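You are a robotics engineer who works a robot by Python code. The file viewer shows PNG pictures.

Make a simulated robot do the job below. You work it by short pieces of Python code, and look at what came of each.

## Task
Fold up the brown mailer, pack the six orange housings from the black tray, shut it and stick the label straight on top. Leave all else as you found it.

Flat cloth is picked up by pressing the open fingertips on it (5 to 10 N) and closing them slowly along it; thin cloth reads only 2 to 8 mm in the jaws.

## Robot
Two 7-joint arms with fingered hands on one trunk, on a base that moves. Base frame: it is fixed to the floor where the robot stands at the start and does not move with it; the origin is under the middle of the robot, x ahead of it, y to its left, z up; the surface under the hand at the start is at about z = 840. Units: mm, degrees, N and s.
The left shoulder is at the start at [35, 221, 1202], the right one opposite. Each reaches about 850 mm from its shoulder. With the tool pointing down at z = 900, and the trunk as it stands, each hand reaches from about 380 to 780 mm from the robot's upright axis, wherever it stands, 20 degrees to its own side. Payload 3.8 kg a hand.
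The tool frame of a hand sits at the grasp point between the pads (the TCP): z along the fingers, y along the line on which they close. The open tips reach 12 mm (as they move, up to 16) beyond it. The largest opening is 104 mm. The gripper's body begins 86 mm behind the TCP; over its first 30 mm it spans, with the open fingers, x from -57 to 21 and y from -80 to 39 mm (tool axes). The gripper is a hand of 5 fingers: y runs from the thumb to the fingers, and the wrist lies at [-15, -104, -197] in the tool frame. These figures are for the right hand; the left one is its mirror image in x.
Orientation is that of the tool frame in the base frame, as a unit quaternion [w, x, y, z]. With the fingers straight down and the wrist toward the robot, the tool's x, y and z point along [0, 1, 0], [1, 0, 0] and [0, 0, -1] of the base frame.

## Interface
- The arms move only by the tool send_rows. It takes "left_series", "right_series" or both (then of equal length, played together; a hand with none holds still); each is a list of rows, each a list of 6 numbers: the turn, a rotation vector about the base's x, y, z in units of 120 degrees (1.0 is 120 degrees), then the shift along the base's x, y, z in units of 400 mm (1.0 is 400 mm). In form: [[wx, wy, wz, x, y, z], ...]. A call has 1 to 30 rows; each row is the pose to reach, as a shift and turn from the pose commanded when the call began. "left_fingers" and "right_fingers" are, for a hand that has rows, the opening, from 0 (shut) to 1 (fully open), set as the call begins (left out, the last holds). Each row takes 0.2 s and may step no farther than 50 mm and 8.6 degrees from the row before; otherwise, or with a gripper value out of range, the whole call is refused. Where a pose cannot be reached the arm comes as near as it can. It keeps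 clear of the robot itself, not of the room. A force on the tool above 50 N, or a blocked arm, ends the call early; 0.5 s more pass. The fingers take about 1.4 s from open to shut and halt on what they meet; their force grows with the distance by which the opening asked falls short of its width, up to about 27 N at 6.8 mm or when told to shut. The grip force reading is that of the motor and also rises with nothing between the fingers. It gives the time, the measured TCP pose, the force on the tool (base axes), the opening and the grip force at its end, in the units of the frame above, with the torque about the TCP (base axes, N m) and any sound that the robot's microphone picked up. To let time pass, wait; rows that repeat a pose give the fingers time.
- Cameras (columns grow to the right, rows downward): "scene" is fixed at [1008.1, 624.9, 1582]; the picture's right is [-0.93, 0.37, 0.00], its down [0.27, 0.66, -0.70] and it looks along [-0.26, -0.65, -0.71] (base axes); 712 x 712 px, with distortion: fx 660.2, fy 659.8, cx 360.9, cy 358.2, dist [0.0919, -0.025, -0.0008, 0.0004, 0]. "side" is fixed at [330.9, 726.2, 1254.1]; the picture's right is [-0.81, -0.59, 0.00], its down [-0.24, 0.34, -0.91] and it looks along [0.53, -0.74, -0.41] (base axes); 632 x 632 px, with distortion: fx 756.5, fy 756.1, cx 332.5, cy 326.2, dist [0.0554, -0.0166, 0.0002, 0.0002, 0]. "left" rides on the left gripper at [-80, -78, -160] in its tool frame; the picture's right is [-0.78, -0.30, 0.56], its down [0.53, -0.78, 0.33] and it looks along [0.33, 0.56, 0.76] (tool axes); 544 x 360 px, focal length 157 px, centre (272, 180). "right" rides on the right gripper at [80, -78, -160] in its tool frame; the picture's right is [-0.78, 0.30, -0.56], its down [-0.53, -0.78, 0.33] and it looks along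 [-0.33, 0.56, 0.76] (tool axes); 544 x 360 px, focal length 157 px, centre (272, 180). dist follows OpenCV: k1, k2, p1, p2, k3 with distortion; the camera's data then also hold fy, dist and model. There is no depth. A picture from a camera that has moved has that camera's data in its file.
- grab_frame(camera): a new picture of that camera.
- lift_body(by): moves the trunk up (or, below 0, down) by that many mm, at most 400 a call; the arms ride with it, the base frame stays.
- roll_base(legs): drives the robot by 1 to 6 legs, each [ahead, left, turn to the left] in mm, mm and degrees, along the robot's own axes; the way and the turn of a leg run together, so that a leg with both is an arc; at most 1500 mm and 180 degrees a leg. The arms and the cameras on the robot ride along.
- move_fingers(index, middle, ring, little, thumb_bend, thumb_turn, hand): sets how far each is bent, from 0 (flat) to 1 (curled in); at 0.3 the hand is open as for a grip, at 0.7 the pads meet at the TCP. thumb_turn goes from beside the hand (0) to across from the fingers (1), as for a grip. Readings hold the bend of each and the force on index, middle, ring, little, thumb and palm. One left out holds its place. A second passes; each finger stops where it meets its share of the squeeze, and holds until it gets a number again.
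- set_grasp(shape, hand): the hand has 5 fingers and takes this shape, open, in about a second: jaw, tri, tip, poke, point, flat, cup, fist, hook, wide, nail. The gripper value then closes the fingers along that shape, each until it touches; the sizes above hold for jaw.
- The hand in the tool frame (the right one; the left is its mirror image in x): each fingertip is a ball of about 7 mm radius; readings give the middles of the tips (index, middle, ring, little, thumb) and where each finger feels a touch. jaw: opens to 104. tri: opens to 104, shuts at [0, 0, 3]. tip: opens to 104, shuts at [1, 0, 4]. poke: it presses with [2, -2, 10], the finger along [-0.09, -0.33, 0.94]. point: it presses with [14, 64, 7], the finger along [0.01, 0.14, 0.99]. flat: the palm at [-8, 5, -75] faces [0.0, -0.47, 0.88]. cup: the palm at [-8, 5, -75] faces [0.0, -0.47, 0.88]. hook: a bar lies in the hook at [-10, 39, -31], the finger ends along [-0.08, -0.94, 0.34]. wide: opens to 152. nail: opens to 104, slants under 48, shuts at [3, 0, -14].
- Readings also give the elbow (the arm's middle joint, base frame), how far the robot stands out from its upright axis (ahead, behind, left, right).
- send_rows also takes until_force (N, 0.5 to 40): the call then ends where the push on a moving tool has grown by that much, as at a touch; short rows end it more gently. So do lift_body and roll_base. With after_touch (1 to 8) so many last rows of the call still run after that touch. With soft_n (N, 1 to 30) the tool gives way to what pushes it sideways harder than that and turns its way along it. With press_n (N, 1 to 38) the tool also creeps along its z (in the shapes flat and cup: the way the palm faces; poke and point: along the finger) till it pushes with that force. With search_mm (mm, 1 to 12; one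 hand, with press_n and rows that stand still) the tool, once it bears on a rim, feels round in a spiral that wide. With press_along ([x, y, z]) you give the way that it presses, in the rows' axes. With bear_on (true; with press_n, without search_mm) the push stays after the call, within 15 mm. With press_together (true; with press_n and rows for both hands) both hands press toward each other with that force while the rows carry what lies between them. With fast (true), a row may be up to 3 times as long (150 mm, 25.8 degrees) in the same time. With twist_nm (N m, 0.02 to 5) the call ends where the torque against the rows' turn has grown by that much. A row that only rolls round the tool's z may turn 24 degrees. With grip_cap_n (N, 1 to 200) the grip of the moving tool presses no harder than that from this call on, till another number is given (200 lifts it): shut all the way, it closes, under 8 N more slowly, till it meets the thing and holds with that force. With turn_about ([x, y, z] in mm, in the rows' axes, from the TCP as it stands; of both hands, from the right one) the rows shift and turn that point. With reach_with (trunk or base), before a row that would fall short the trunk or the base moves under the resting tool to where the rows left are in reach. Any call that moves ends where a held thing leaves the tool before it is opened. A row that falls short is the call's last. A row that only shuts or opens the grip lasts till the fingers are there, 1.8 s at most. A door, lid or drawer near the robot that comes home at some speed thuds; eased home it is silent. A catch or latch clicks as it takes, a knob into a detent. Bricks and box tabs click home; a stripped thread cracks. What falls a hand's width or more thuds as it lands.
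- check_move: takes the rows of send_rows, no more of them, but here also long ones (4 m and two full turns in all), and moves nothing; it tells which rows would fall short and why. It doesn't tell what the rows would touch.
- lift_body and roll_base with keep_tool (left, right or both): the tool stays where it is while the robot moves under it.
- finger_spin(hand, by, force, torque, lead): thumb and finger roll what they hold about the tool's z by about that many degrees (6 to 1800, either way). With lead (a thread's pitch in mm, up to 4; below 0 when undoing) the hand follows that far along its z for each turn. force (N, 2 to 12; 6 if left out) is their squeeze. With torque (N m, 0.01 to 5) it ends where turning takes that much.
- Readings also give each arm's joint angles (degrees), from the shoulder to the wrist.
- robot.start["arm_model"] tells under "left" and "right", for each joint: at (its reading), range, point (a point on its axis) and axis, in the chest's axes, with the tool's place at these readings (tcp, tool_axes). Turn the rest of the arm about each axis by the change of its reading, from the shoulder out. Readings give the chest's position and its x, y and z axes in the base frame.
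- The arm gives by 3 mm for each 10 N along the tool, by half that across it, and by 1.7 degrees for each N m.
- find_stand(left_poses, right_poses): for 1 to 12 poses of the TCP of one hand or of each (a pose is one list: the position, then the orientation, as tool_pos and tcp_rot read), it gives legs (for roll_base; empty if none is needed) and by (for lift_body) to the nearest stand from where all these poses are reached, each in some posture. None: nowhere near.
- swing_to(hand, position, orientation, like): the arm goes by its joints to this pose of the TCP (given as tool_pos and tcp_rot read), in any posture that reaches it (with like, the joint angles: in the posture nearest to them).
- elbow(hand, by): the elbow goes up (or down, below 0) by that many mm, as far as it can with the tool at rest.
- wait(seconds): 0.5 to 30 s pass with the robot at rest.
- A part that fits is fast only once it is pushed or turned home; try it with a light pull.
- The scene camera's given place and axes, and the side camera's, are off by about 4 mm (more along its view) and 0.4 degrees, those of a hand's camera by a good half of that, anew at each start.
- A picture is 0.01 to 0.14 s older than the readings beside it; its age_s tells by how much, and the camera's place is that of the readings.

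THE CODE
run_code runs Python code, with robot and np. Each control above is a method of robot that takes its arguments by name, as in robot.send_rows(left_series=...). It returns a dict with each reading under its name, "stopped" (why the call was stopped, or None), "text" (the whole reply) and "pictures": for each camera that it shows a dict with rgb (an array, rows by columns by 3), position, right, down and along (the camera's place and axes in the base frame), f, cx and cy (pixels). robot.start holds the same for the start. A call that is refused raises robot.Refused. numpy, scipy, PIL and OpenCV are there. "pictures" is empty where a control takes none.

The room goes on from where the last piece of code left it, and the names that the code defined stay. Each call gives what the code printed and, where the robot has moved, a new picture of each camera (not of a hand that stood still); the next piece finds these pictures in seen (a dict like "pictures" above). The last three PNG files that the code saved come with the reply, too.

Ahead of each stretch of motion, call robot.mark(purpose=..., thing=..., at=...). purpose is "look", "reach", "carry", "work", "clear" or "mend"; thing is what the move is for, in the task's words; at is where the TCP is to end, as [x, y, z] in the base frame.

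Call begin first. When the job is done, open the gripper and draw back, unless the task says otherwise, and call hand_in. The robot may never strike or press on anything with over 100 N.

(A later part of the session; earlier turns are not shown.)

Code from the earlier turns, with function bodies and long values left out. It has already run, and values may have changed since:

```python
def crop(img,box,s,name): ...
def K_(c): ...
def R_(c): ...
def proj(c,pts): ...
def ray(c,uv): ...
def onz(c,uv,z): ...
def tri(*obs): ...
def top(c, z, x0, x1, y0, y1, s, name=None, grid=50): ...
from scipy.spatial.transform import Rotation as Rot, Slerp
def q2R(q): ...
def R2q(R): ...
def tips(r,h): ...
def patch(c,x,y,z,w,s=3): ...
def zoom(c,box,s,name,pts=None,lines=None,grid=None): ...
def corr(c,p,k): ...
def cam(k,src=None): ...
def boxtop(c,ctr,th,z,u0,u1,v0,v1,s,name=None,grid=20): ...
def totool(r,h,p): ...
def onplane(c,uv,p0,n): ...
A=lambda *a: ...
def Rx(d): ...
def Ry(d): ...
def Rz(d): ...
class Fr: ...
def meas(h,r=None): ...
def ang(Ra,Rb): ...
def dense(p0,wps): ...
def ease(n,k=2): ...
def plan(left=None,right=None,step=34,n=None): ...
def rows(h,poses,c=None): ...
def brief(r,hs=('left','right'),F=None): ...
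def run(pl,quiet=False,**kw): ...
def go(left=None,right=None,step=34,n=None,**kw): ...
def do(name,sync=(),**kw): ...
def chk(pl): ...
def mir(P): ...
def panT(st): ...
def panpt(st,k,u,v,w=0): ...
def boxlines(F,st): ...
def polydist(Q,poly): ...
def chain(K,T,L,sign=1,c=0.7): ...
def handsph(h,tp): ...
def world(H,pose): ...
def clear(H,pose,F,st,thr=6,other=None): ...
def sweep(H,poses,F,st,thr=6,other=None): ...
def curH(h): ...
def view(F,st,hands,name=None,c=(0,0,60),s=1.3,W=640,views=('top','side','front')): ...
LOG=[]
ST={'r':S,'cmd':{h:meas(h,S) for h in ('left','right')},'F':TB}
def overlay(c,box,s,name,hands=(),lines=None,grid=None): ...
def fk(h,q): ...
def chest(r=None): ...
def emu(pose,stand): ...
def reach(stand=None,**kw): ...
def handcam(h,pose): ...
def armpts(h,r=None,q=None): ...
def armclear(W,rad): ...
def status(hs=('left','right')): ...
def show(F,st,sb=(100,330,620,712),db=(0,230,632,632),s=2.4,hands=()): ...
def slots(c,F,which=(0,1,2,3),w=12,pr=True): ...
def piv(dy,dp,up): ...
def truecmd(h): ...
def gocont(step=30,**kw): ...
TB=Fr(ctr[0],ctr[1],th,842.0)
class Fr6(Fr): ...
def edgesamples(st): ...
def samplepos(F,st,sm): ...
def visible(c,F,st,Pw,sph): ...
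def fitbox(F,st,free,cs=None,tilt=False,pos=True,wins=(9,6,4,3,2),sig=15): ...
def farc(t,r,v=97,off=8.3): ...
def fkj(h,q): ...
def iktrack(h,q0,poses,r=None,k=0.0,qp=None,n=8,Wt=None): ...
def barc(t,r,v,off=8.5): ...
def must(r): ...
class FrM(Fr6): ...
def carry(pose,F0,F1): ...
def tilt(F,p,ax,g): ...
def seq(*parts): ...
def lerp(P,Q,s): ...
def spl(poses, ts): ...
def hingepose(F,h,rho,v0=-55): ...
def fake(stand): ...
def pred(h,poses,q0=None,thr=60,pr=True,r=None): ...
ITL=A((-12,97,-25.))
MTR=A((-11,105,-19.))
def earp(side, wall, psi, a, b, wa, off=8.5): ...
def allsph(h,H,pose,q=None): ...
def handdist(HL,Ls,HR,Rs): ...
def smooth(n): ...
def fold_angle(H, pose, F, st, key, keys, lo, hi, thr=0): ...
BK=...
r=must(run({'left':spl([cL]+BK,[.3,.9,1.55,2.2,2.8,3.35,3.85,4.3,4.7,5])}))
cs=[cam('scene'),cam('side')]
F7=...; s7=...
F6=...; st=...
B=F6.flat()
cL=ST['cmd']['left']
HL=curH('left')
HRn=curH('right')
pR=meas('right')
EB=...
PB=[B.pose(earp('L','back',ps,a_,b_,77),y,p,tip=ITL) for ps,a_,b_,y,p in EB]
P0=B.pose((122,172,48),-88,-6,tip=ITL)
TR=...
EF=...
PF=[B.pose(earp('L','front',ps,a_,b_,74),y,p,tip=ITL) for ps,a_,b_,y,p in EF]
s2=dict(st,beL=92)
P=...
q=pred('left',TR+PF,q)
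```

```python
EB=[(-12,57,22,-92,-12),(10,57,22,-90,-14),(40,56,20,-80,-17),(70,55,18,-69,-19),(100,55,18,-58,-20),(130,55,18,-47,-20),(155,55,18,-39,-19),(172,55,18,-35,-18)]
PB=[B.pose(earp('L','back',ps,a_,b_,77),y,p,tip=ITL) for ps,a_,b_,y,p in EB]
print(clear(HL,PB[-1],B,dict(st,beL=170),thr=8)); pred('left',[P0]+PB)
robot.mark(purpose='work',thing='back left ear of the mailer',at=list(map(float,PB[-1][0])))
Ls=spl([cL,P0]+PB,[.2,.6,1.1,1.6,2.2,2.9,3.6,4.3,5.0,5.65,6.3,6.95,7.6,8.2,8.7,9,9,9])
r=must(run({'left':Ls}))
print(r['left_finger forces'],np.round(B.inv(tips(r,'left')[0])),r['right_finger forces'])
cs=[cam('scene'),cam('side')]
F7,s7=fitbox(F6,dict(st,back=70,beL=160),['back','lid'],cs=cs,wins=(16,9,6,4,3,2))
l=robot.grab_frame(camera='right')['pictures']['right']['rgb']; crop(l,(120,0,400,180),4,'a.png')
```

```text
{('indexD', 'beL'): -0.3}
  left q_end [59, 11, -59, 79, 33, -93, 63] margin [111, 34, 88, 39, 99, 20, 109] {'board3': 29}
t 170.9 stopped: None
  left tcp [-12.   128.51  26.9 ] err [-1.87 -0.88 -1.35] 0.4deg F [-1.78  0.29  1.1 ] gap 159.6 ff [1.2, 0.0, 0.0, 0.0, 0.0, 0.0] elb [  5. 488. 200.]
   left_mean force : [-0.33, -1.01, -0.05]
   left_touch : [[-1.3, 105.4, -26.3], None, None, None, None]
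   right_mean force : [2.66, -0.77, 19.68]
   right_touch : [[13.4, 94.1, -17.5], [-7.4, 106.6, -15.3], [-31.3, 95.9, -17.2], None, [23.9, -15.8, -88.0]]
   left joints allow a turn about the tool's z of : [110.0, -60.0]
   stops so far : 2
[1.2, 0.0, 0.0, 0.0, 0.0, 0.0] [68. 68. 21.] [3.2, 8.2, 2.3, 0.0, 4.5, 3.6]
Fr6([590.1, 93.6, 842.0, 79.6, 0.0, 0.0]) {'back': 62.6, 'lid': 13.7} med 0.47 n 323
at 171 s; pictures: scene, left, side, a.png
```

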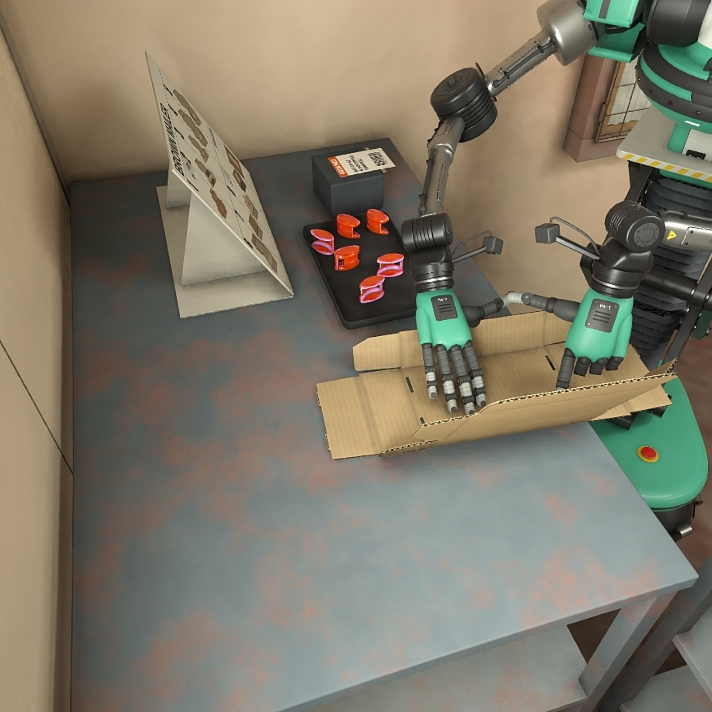

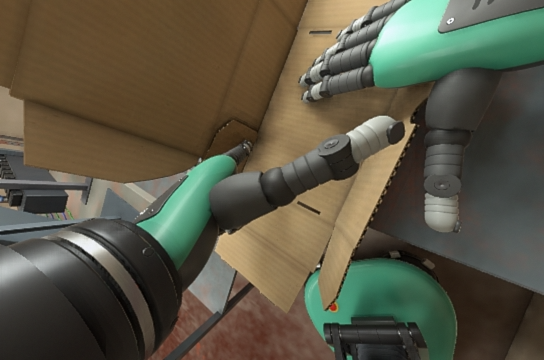

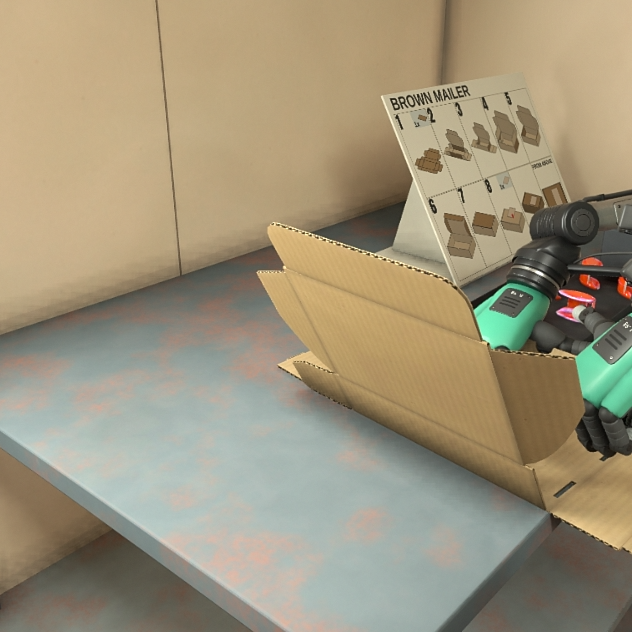

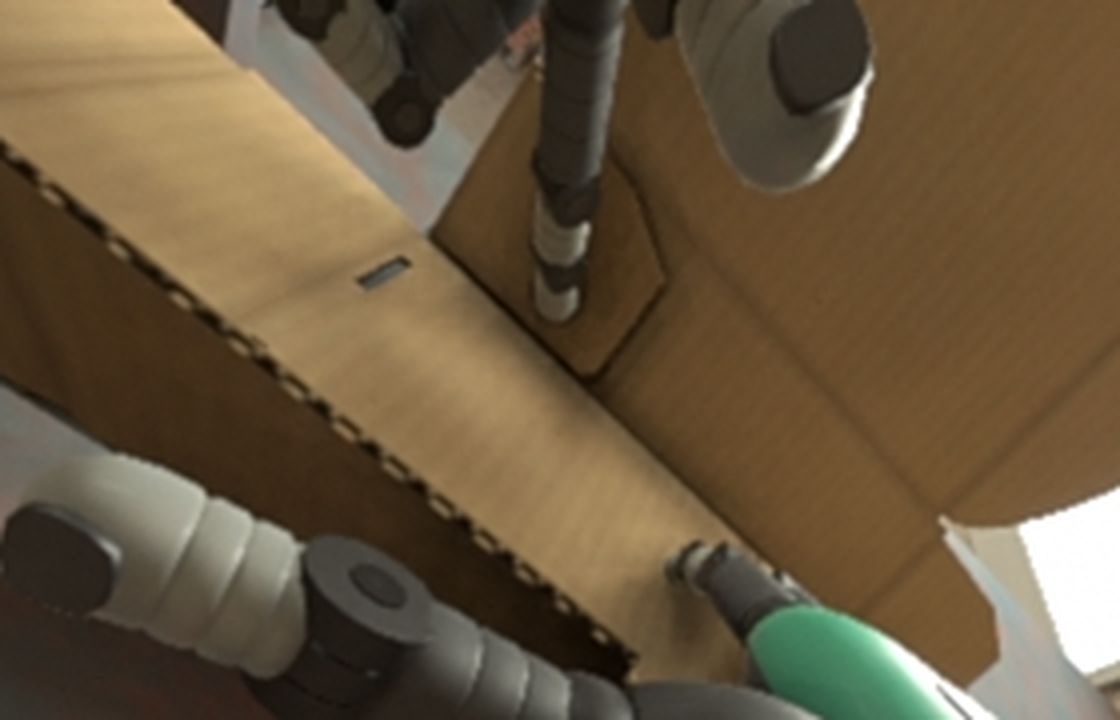

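```python
cL=ST['cmd']['left']
TR=[B.pose(p,y,pt,tip=ITL) for p,y,pt in (((40,68,28),-42,-19),((8,82,42),-50,-19),((-30,112,85),-62,-16),((-95,165,86),-72,-13),((-112,171,48),-75,-13))]
EF=[(-18,57,24,-76,-14),(10,57,22,-78,-15),(40,56,20,-82,-17),(70,55,18,-85,-18),(100,55,18,-88,-19),(130,55,18,-91,-19),(155,55,18,-94,-19),(171,55,18,-96,-19)]
PF=[B.pose(earp('L','front',ps,a_,b_,73),y,p,tip=ITL) for ps,a_,b_,y,p in EF]
Ls=spl([cL]+TR+PF,[.3,.9,1.6,2.3,2.85,3.3,3.7,4.15,4.8,5.5,6.2,6.9,7.6,8.3,9.0,9.7,10.4,11.1,11.8,12.4,12.85,13,13,13])
print(min(handdist(HL,Ls,HRn,[pR]*len(Ls)))); pred('left',Ls); print(sweep(HL,Ls[2:11],B,dict(st,beL=95),thr=6))
robot.mark(purpose='work',thing='front left ear of the mailer',at=list(map(float,PF[-1][0])))
r=must(run({'left':Ls}))
print(r['left_finger forces'],np.round(B.inv(tips(r,'left')[0])),r['right_finger forces'])
cs=[cam('scene'),cam('side')]
F7,s7=fitbox(F6,dict(st,back=76,beL=95,feL=165),['back','lid','beL'],cs=cs,wins=(16,9,6,4,3,2))
l=robot.grab_frame(camera='right')['pictures']['right']['rgb']; crop(l,(60,0,340,180),4,'a.png')
overlay(cs[1],(432,300,632,600),3.5,'b.png',(),boxlines(F7,s7))
```

```text
36
  left q_end [61, 19, -64, 87, 54, -82, 8] margin [109, 34, 81, 18, 110, 16, 110] {}
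near: {'indexD-feL': (2.9, 8), 'indexM-feL': (1.6, 8)}
{('indexD', 'feL'): (2.9, 8), ('indexM', 'feL'): (1.6, 8)}
t 176.3 stopped: None
  left tcp [-43.34 158.9   30.4 ] err [-0.2  -1.66 -0.63] 0.5deg F [ 2.41 -0.98  2.  ] gap 157.4 ff [3.0, 0.0, 0.0, 0.0, 0.0, 0.0] elb [ 33. 514. 207.]
   left_mean force : [0.02, 1.25, 0.71]
   left_touch : [[-13.4, 105.7, -26.1], None, None, None, None]
   right_mean force : [0.69, -1.19, 15.54]
   right_touch : [[15.9, 95.7, -19.2], [-7.6, 108.0, -17.7], [-28.8, 98.1, -19.0], None, [22.8, -16.3, -86.4]]
   left joints allow a turn about the tool's z of : [80.0, -130.0]
   stops so far : 2
[3.0, 0.0, 0.0, 0.0, 0.0, 0.0] [-62.  59.  24.] [4.8, 7.3, 2.5, 0.1, 3.9, 0.0]
Fr6([593.8, 99.3, 842.0, 77.0, 0.0, 0.0]) {'back': 61.5, 'lid': 23.0, 'beL': 87.9} med 0.48 n 328
at 176 s; pictures: scene, left, side, a.png, b.png
```

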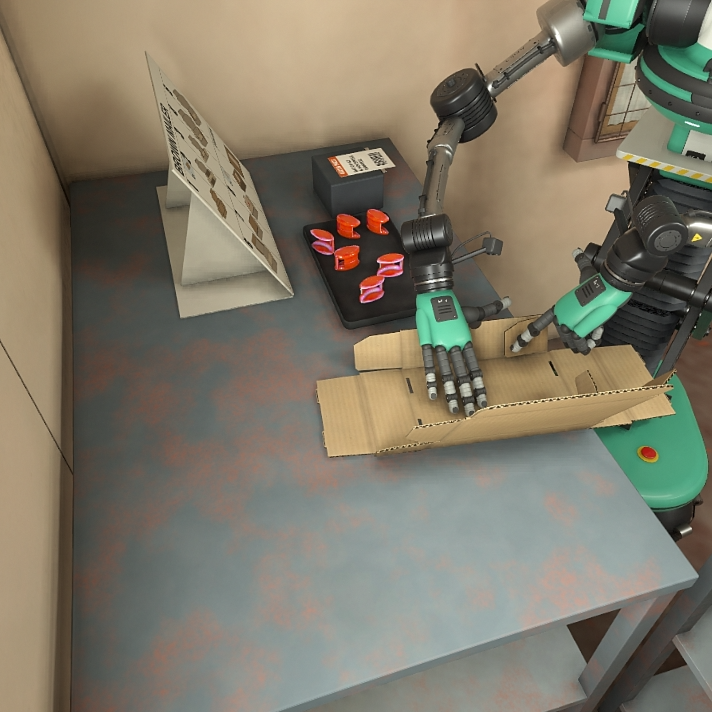

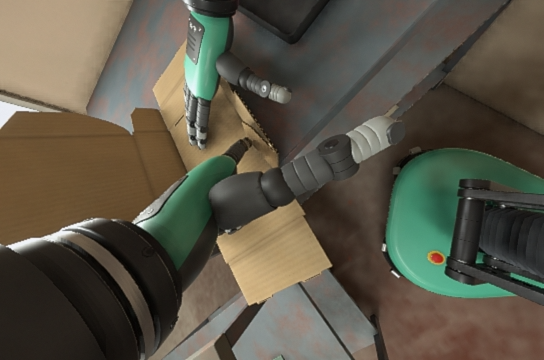

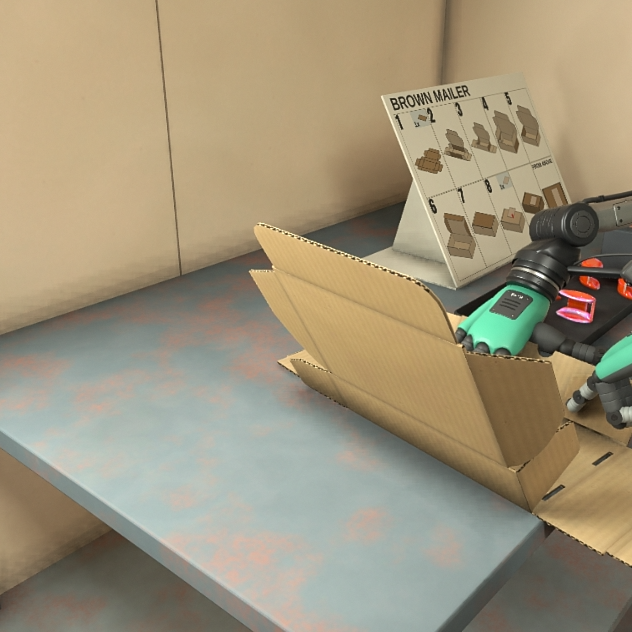

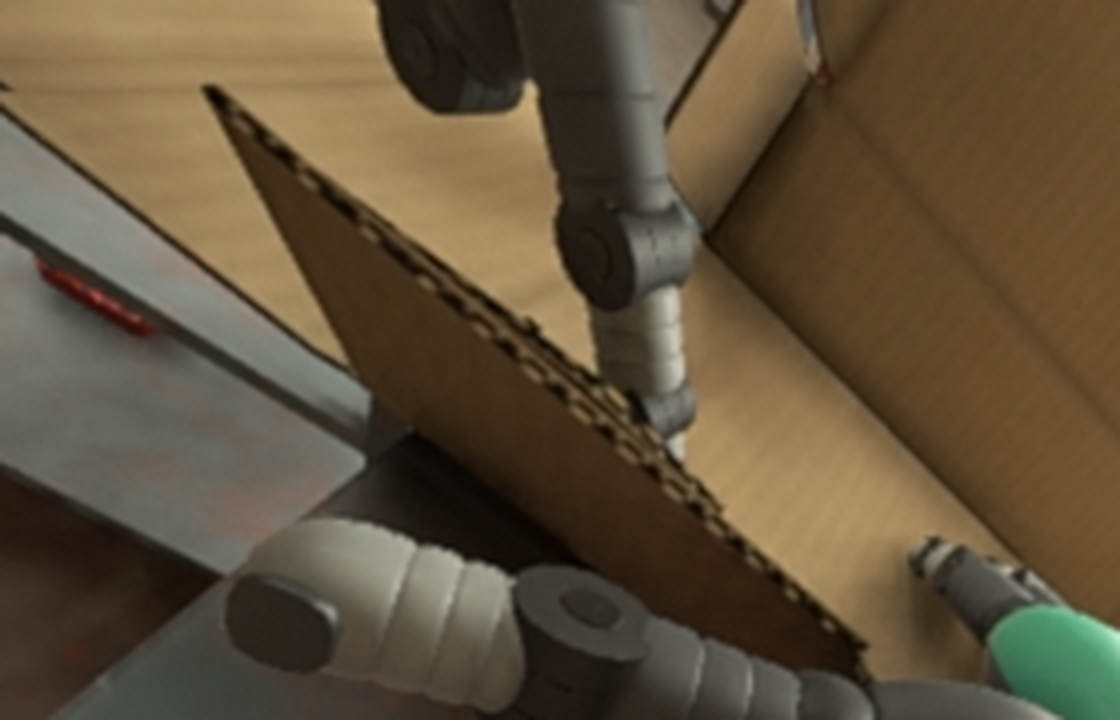

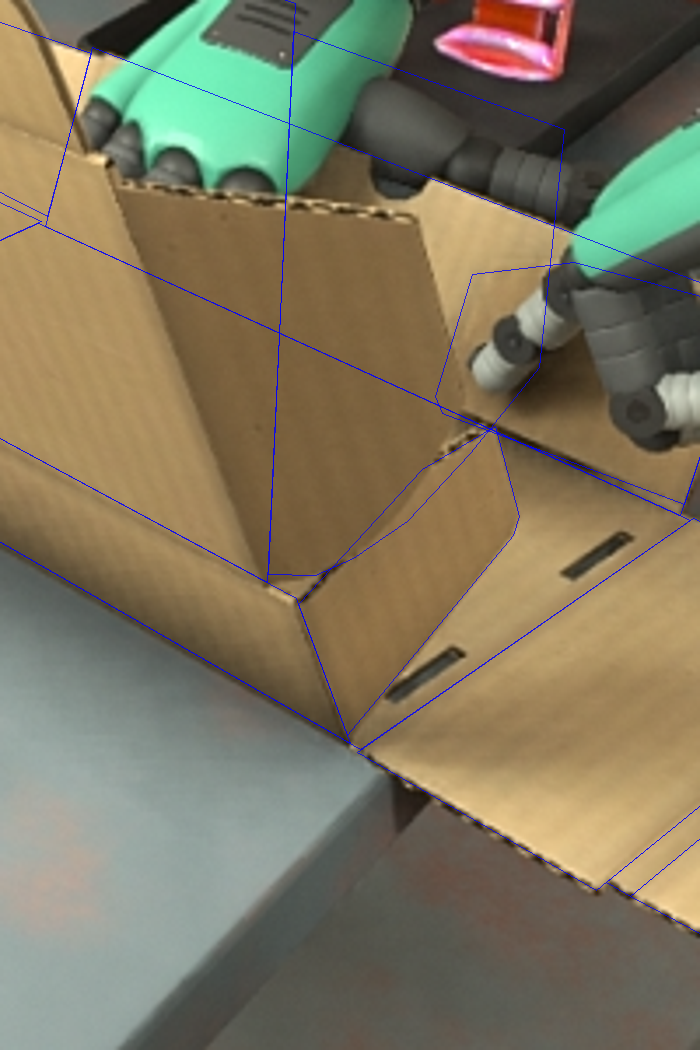

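```python
F6,st=fitbox(F7,dict(st,front=75,back=61,lid=2,beL=88,feL=172),['front','back','lid','beL','flL','tuck'],cs=cs,wins=(9,6,4,3,2))
B=F6.flat(); ST['F']=B; print(TB.inv(B.o),B.th+4.83)
r=ST['r']; print(np.round(B.inv(tips(r,'right'))),r['right_fingertips'],r['right_bend'])
print(np.round(B.inv(tips(r,'left'))))
D=set()
for q in LOG:
    for h in ('left','right'):
        if h+'_bend' in q and q[h+'_finger forces'][4]<0.3:
            t=list(q[h+'_fingertips'][4]); t[0]*= (1 if h=='right' else -1); D.add((round(q[h+'_bend'][5],2),round(q[h+'_bend'][4],2),*[round(x) for x in t],q[h+'_shape']))
for d in sorted(D): print(d)
```

```text
Fr6([593.7, 99.5, 842.0, 77.1, 0.0, 0.0]) {'front': 66.9, 'back': 60.6, 'lid': 0.8, 'beL': 87.7, 'flL': 37.7, 'tuck': 0.9} med 0.43 n 518
[-170.16  -74.69    0.  ] 81.88572222266397
[[  10.  -15.    6.]
 [  26.  -38.    5.]
 [  16.  -61.    6.]
 [  -5.  -87.   15.]
 [-149.   62.   47.]] [[15.8, 95.6, -25.5], [-8.2, 108.8, -23.0], [-30.1, 98.1, -24.7], [-55.0, 76.1, -36.2], [104.1, -52.4, -83.5]] [0.0, 0.0, 0.0, 0.0, 0.0, 0.11]
[[ -71.   58.   24.]
 [ -48.  153.   80.]
 [ -33.  155.   85.]
 [ -23.  150.   90.]
 [-164.  168.  119.]]
(0.0, 0.29, 109, -32, -82, 'fingers')
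(0.01, 0.34, 108, -33, -84, 'fingers')
(0.01, 0.34, 108, -32, -83, 'fingers')
(0.01, 0.34, 108, -32, -82, 'fingers')
(0.01, 0.34, 109, -32, -82, 'fingers')
(0.01, 0.35, 108, -32, -82, 'fingers')
(0.02, 0.35, 108, -32, -82, 'fingers')
(0.04, 0.03, 106, -47, -86, 'fingers')
(0.11, 0.8, 81, 19, -49, 'fingers')
(0.52, 0.33, 69, -60, -21, 'fingers')
(0.58, 0.38, 52, -21, -6, 'fingers')
(0.73, 0.01, 36, -78, -12, 'fingers')
(0.79, 0.3, 28, -65, -3, 'fingers')
(0.88, 0.3, 10, -60, 1, 'jaw')
(0.88, 0.67, 25, -23, 4, 'fingers')
(0.97, 0.3, -1, -60, 2, 'jaw')
(0.97, 0.3, 0, -59, 2, 'jaw')
(0.97, 0.3, 0, -59, 2, 'nail')
(0.97, 0.31, 1, -58, 2, 'jaw')
(0.97, 0.33, 0, -59, 2, 'jaw')
(0.97, 0.34, 0, -59, 2, 'jaw')
(0.99, 0.46, 0, -39, 3, 'jaw')
(1.0, 0.0, -20, -75, -10, 'fingers')
(1.0, 0.0, -1, -84, -15, 'wide')
(1.0, 0.0, -1, -83, -16, 'fingers')
(1.0, 0.0, 0, -85, -16, 'fingers')
(1.0, 0.0, 0, -84, -16, 'fingers')
(1.0, 0.0, 0, -83, -14, 'fingers')
(1.0, 0.0, 0, -83, -14, 'wide')
(1.0, 0.0, 1, -85, -16, 'fingers')
(1.0, 0.0, 1, -83, -16, 'wide')
(1.0, 0.01, -21, -74, -9, 'fingers')
(1.0, 0.43, 1, -28, -15, 'fingers')
(1.0, 0.43, 1, -28, -15, 'nail')
(1.0, 0.43, 1, -28, -14, 'fingers')
(1.0, 0.52, 0, -29, 2, 'jaw')
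at 176 s; pictures: none, as the robot has not moved
```

```python
cL=ST['cmd']['left']; cR=ST['cmd']['right']
def pitch_about(P,tip,ax,deg,dz=0):
    c=P[0]+P[1]@A(tip); dR=Rot.from_rotvec(A(ax)*np.radians(deg)).as_matrix(); return (c+A((0,0,dz))+dR@(P[0]-c),dR@P[1])
mR=meas('right'); print('pitch',np.degrees(np.arcsin(mR[1][2,1])),np.degrees(np.arcsin(cR[1][2,1])),'roll',np.degrees(np.arcsin(mR[1][2,0])))
Hp=pitch_about(cR,MTR,-cR[1][:,0]*np.sign(1),0); ax=B.R@A((0,1,0))
Hp=pitch_about(cR,MTR,ax,12,-1.5); print('new pitch',np.degrees(np.arcsin(Hp[1][2,1])))
W_=[((-42,70,34),-92,-17),((-8,82,70),-84,-5),((40,96,98),-74,12),((54,99,80),-72,15),((39,99,68),-72,16),((23,99,56),-72,16),((14,125,80),-74,15),((-10,215,100),-78,18),((-18,275,75),-82,24)]
PL=[B.pose(p,y,pt,tip=ITL) for p,y,pt in W_]
s2=dict(st,feL=100)
print(sweep(HL,PL[1:4],B,s2,thr=8))
for i,bk in ((4,76),(5,90),(6,78),(7,78)): print(i,clear(HL,PL[i],B,dict(s2,back=bk),thr=8))
Ls=spl([cL]+PL,[.25,.8,1.45,2.1,2.7,3.3,3.9,4.5,5.1,5.7,6,6,6.4,7.1,7.5,7.95,8.45,8.85,9])
Rs=spl([cR,Hp],[0,0,0,.1,.3,.55,.8,.95]+[1]*11)
pred('left',Ls); pred('right',Rs); print(min(handdist(HL,Ls,HRn,Rs)))
robot.mark(purpose='work',thing='back wall of the mailer, stood up by its ear',at=list(map(float,PL[-1][0])))
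r=must(gocont(left=Ls,right=Rs,n=19)) if False else must(run({'left':Ls,'right':Rs}))
print(np.round(B.inv(tips(r,'right'))),r['right_finger forces'])
cs=[cam('scene'),cam('side')]
F7,s7=fitbox(F6,dict(st,front=72,back=76,beL=92,feL=100),['front','back','lid','beL','feL'],cs=cs,wins=(20,14,9,6,4,3,2))
a,b=show(F7,s7,sb=(400,230,712,480),db=(400,200,632,600),s=3)
```

```text
pitch 5.906694629417152 2.4702683557926375 roll -0.5887062315737235
new pitch -9.479532104151371
near: {'indexM-beL': (4.5, 2), 'indexD-beL': (4.3, 2)}
{('indexM', 'beL'): (4.5, 2), ('indexD', 'beL'): (4.3, 2)}
4 {('indexM', 'beL'): 1.5, ('indexD', 'beL'): 1.5}
5 {('indexM', 'beL'): 2.0, ('indexD', 'beL'): 1.6}
6 {}
7 {}
  left q_end [-5, 79, -32, 133, -3, -16, 60] margin [61, 43, 84, 10, 109, 33, 112] {}
  right q_end [61, 32, -61, 64, 73, -61, -27] margin [109, 55, 86, 62, 86, 54, 139] {'parts': 51}
60
Traceback (most recent call last):
  File "code103", line 16, in <module>
    r=must(gocont(left=Ls,right=Rs,n=19)) if False else must(run({'left':Ls,'right':Rs}))
                                                             ~~~^^^^^^^^^^^^^^^^^^^^^^^^
Refused: row 4 steps farther than a row can; nothing moved
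at 176 s; pictures: scene, side
```

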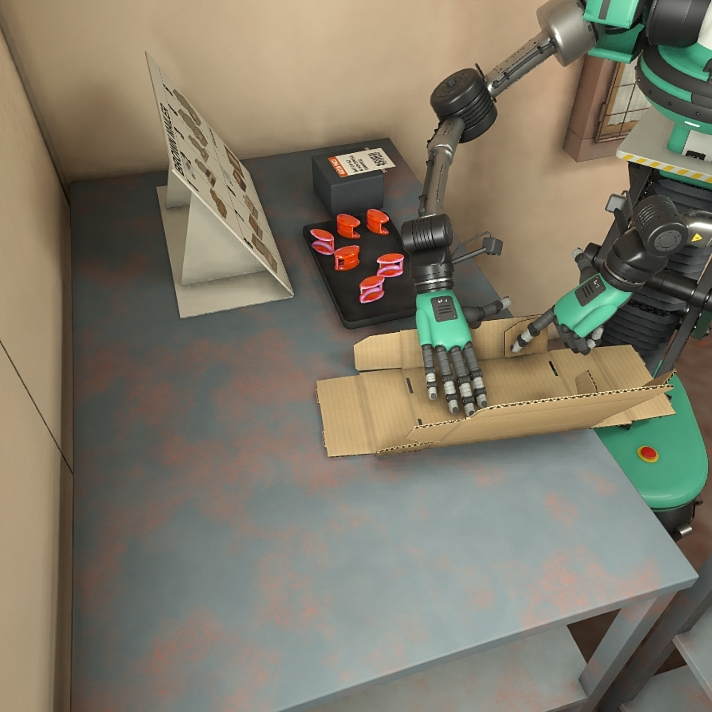

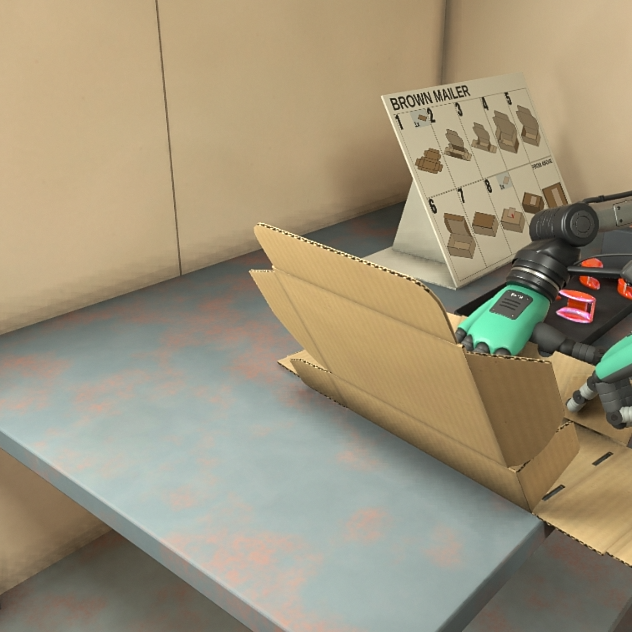

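```python
def mk(left=None,right=None,step=34,deg=7.0,hold=0,ease_=True):
    ch={h:[ST['cmd'][h]]+list(v) for h,v in (('left',left),('right',right)) if v is not None}
    n=max(len(v) for v in ch.values())-1
    for h in ch: ch[h]=ch[h]+[ch[h][-1]]*(n+1-len(ch[h]))
    sp=step if hasattr(step,'__len__') else [step]*n; d=[]
    for i in range(n):
        d.append(max(1e-3,*[max(np.linalg.norm(v[i+1][0]-v[i][0])/sp[i],np.degrees(Rot.from_matrix(v[i+1][1]@v[i][1].T).magnitude())/deg) for v in ch.values()]))
    cum=np.r_[0,np.cumsum(d)]; T=cum[-1]
    N=int(np.ceil(T+(1.6 if ease_ else 0))); w=np.ones(N)
    if ease_ and N>=4: w[0]=w[-1]=0.4; w[1]=w[-2]=0.8
    elif ease_ and N==3: w[0]=w[-1]=0.6
    s=np.cumsum(w)/w.sum()*T; ts=np.r_[np.interp(s,cum,np.arange(n+1)),[n]*hold]
    return {h:spl(v,ts) for h,v in ch.items()}
W_=[((-42,70,34),-92,-17),((-8,82,70),-84,-5),((40,96,98),-74,12),((54,99,80),-72,15),((39,99,68),-72,16),((23,99,56),-72,16),((14,125,80),-74,15),((-10,205,88),-78,17),((-22,250,48),-82,22)]
PL=[B.pose(p,y,pt,tip=ITL) for p,y,pt in W_]
pl=mk(left=PL,right=[cR,lerp(cR,Hp,0.5),Hp],step=[24,34,36,18,12,10,26,40,34])
pred('left',pl['left']); print(len(pl['left']),min(handdist(HL,pl['left'],HRn,pl['right']))); print(sweep(HL,pl['left'][-5:],B,s2,thr=8))
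robot.mark(purpose='work',thing='back wall of the mailer, stood up by its ear',at=list(map(float,PL[-1][0])))
r=must(run(pl))
print(np.round(B.inv(tips(r,'right'))),r['right_finger forces'])
cs=[cam('scene'),cam('side')]
F7,s7=fitbox(F6,dict(st,front=72,back=76,beL=92,feL=100),['front','back','lid','beL','feL'],cs=cs,wins=(20,14,9,6,4,3,2))
a,b=show(F7,s7,sb=(400,230,712,480),db=(400,200,632,600),s=3)
```

```text
left q_end [6, 70, -43, 128, 9, -20, 45] margin [72, 43, 84, 13, 109, 33, 127] {}
19 61
near: {}
{}
t 177.4 stopped: stopped in row 3 (right hand): the held thing left the tool; the commanded pose is now the measured one
  left tcp [-39.45 162.28  34.5 ] err [0. 0. 0.] 0.0deg F [-0.02 -0.82  0.1 ] gap 156.6 ff [0.3, 0.0, 0.0, 0.0, 0.0, 0.1] elb [  9. 527. 210.]
  right tcp [-76.58 -39.56 -26.2 ] err [0. 0. 0.] 0.0deg F [1.22 1.41 6.1 ] gap 171.0 ff [0.1, 5.3, 0.1, 0.1, 0.1, 0.1] elb [-505.   70.  202.]
   left_touch : [[-15.0, 103.9, -23.8], None, None, None, None]
   right_touch : [None, [-14.2, 103.6, -11.2], None, None, None]
   left joints allow a turn about the tool's z of : [80.0, -130.0]
   right joints allow a turn about the tool's z of : [160.0, -50.0]
   stops so far : 2
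   stopped in row 3 (right hand) : the held thing left the tool; the commanded pose is now the measured one
Traceback (most recent call last):
  File "code104", line 19, in <module>
    r=must(run(pl))
  File "code67", line 2, in must
    if r['stopped']: raise RuntimeError('stopped: '+str(r['stopped']))
                     ^^^^^^^^^^^^^^^^^^^^^^^^^^^^^^^^^^^^^^^^^^^^^^^^^
RuntimeError: stopped: stopped in row 3 (right hand): the held thing left the tool; the commanded pose is now the measured one
at 177 s; pictures: scene, right, left, side
```

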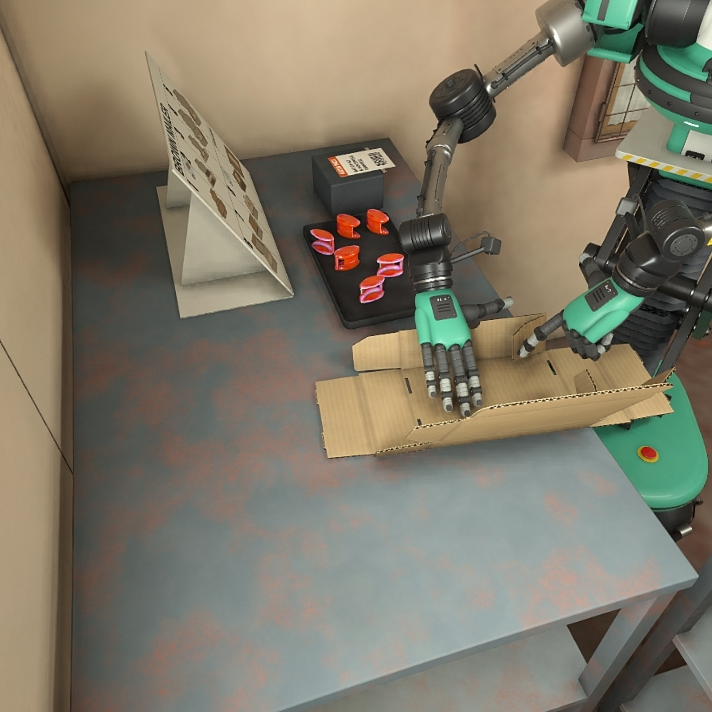

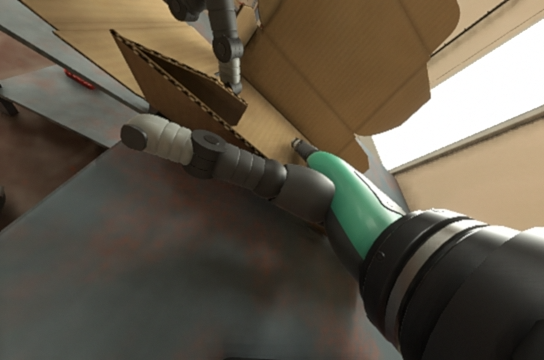

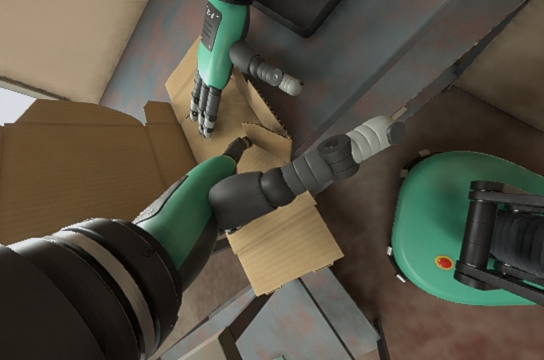

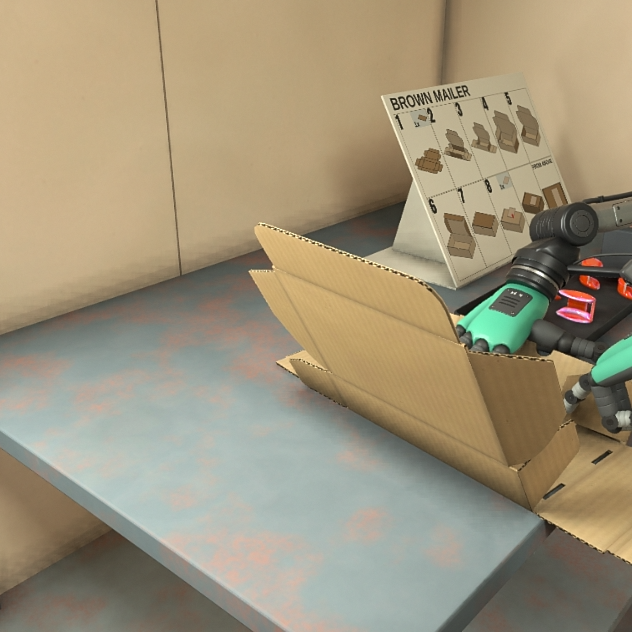

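```python
def runc(pl,**kw):
    r=run(pl,**kw)
    if r['stopped'] and 'held thing left' in r['stopped']:
        hs=list(pl); k=int(np.argmin([sum(np.linalg.norm(pl[h][i][0]-meas(h)[0]) for h in hs) for i in range(len(pl[hs[0]]))]))
        rest={h:pl[h][min(k+1,len(pl[h])-1):] for h in hs}
        rest={h:[lerp(ST['cmd'][h],v[0],0.5)]+v for h,v in rest.items()}
        r=run(rest,**{a:b for a,b in kw.items() if not a.endswith('_fingers')})
    return r
cR=ST['cmd']['right']
pl=mk(left=PL,right=[lerp(cR,Hp,0.3),lerp(cR,Hp,0.7),Hp],step=[24,34,36,18,12,10,26,40,34])
robot.mark(purpose='work',thing='back wall of the mailer, stood up by its ear',at=list(map(float,PL[-1][0])))
r=must(runc(pl))
print(np.round(B.inv(tips(r,'right'))),r['right_finger forces'])
cs=[cam('scene'),cam('side')]
F7,s7=fitbox(F6,dict(st,front=72,back=76,beL=92,feL=100),['front','back','lid','beL','feL'],cs=cs,wins=(20,14,9,6,4,3,2))
a,b=show(F7,s7,sb=(400,230,712,480),db=(400,200,632,600),s=3)
```

```text
t 181.7 stopped: None
  left tcp [-22.49 333.12 -10.2 ] err [-1.16  1.67  1.32] 0.2deg F [-0.22  0.05  0.1 ] gap 156.2 ff [0.0, 0.0, 0.0, 0.0, 0.0, 0.1] elb [-14. 812. 243.]
  right tcp [-83.19 -37.59 -10.2 ] err [ 2.5  -1.6  10.54] 3.1deg F [-4.3 -1.4 19.1] gap 168.7 ff [1.8, 15.7, 0.8, 0.0, 0.0, 0.0] elb [-467.   62.  224.]
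   right_touch : [[13.6, 100.0, -22.6], [-10.4, 111.7, -24.2], [-32.1, 101.8, -22.8], None, None]
   left joints allow a turn about the tool's z of : [10.0, -130.0]
   right joints allow a turn about the tool's z of : [130.0, -30.0]
   stops so far : 2
[[  18.  -15.    7.]
 [  31.  -37.    4.]
 [  23.  -61.    7.]
 [   1.  -86.   17.]
 [-129.   66.   85.]] [1.8, 15.7, 0.8, 0.0, 0.0, 0.0]
Fr6([593.8, 99.6, 842.0, 78.2, 0.0, 0.0]) {'front': 65.2, 'back': 75.1, 'lid': -1.0, 'beL': 84.7, 'feL': 92.2} med 0.47 n 471
at 182 s; pictures: scene, right, left, side, a.png, b.png
```

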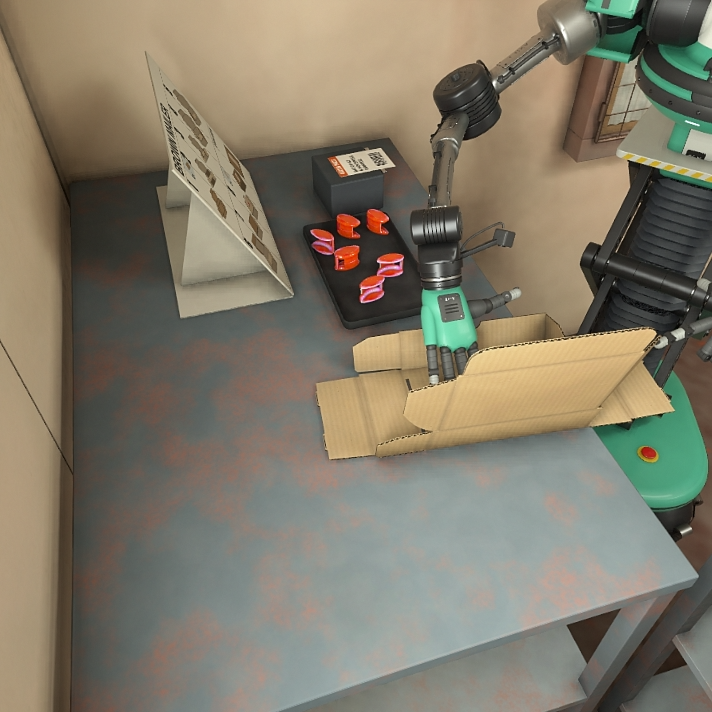

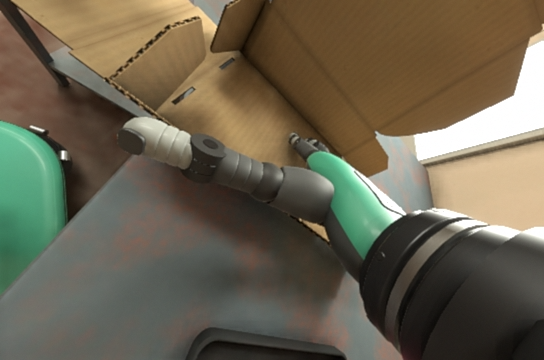

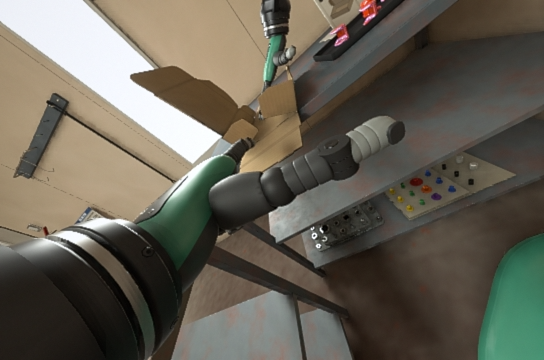

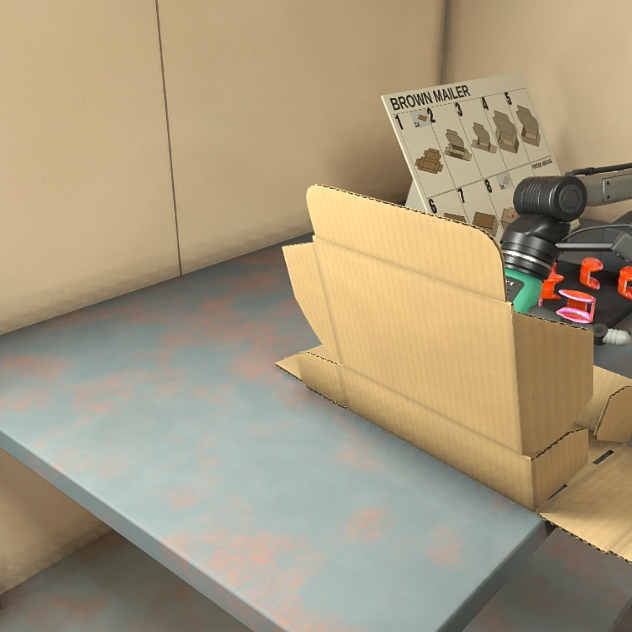

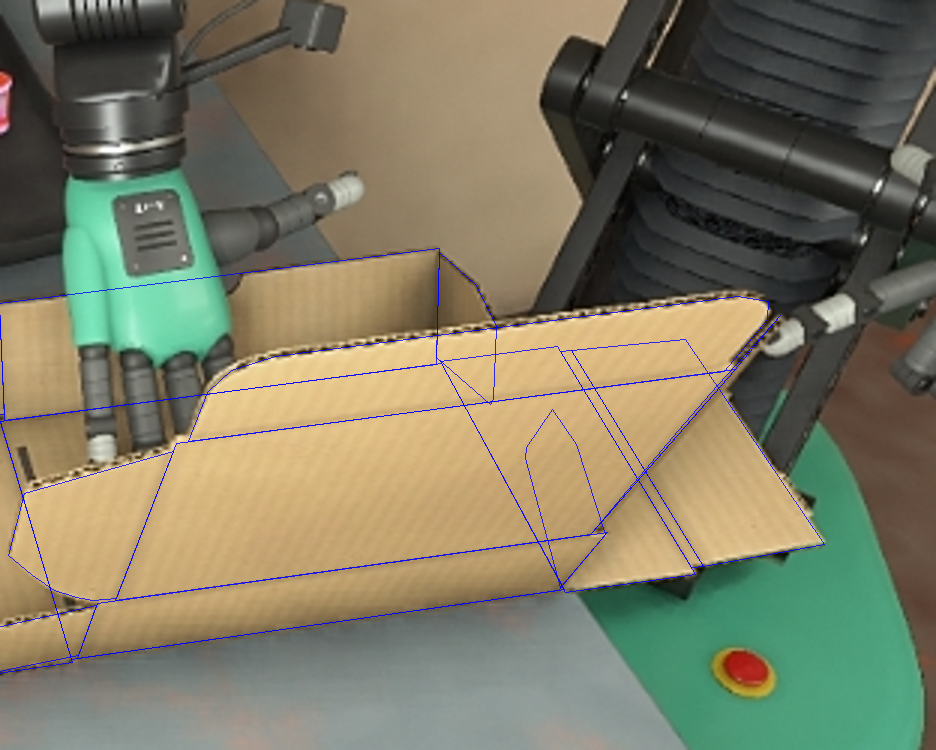

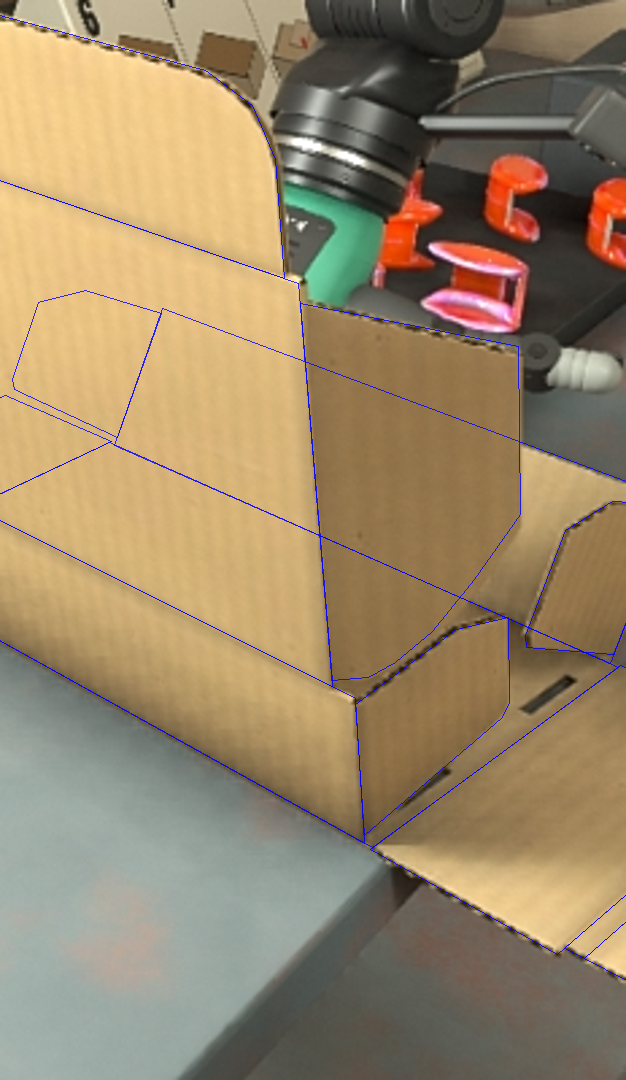

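```python
F6,st=F7,s7; B=F6.flat(); ST['F']=B
p,R=meas('right'); print([np.round(R.T@(B.p(*q)-p)) for q in ((-86,40,30),(-86,50,45),(-77.5,10,64))])
robot.mark(purpose='work',thing='front wall of the mailer, held upright',at=list(map(float,p)))
r=must(do('move_fingers',thumb_bend=0.66,thumb_turn=0.24,hand='right'))
print(r['right_bend'],r['right_fingertips'][4],r['right_finger forces'],r.get('right_touch'))
r=must(do('set_grasp',shape='jaw',hand='left'))
print(r['right_bend'],r['right_fingertips'][4],r['right_finger forces'],r.get('right_touch'),np.round(B.inv(tips(r,'right'))))
print(r['left_fingertips'],np.round(B.inv(tips(r,'left'))))
cs=[cam('scene'),cam('side')]
F7,s7=fitbox(F6,dict(st,front=84),['front','back','beL','feL'],cs=cs,wins=(20,14,9,6,4,3,2))
a,b=show(F7,s7,sb=(340,230,652,480),db=(400,200,632,600),s=3)
```

```text
[array([ 76.,  -2., -40.]), array([ 86.,  -3., -55.]), array([ 45.,   1., -75.])]
[0.0, 0.0, 0.0, 0.0, 0.73, 0.25] [79.7, 2.4, -33.2] [1.3, 8.7, 8.6, 0.0, 4.7, 0.0] [[12.4, 98.6, -19.8], [-11.4, 112.2, -21.0], [-32.7, 98.0, -20.7], None, [79.8, 7.8, -34.8]]
[0.0, 0.0, 0.0, 0.0, 0.73, 0.25] [80.3, 5.1, -35.1] [2.2, 8.8, 7.9, 0.0, 5.9, 0.0] [[9.9, 99.3, -22.3], [-12.7, 113.3, -24.0], [-35.4, 100.2, -21.7], None, [79.0, 11.4, -34.7]] [[ 15. -14.   6.]
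 [ 32. -37.   5.]
 [ 20. -60.   5.]
 [ -1. -81.  18.]
 [-82.  48.  24.]]
[[-5.7, 60.6, 1.3], [11.1, 50.0, 4.5], [27.5, 52.6, 2.0], [42.0, 49.5, -15.4], [-6.8, -60.4, 0.7]] [[-15. 277.  11.]
 [  0. 288.   4.]
 [ 17. 288.   7.]
 [ 30. 299.  22.]
 [-30. 389. -34.]]
Fr6([593.1, 103.0, 842.0, 77.8, 0.0, 0.0]) {'front': 93.3, 'back': 74.6, 'beL': 84.6, 'feL': 90.9} med 0.47 n 457
at 185 s; pictures: scene, right, left, side, a.png, b.png
```

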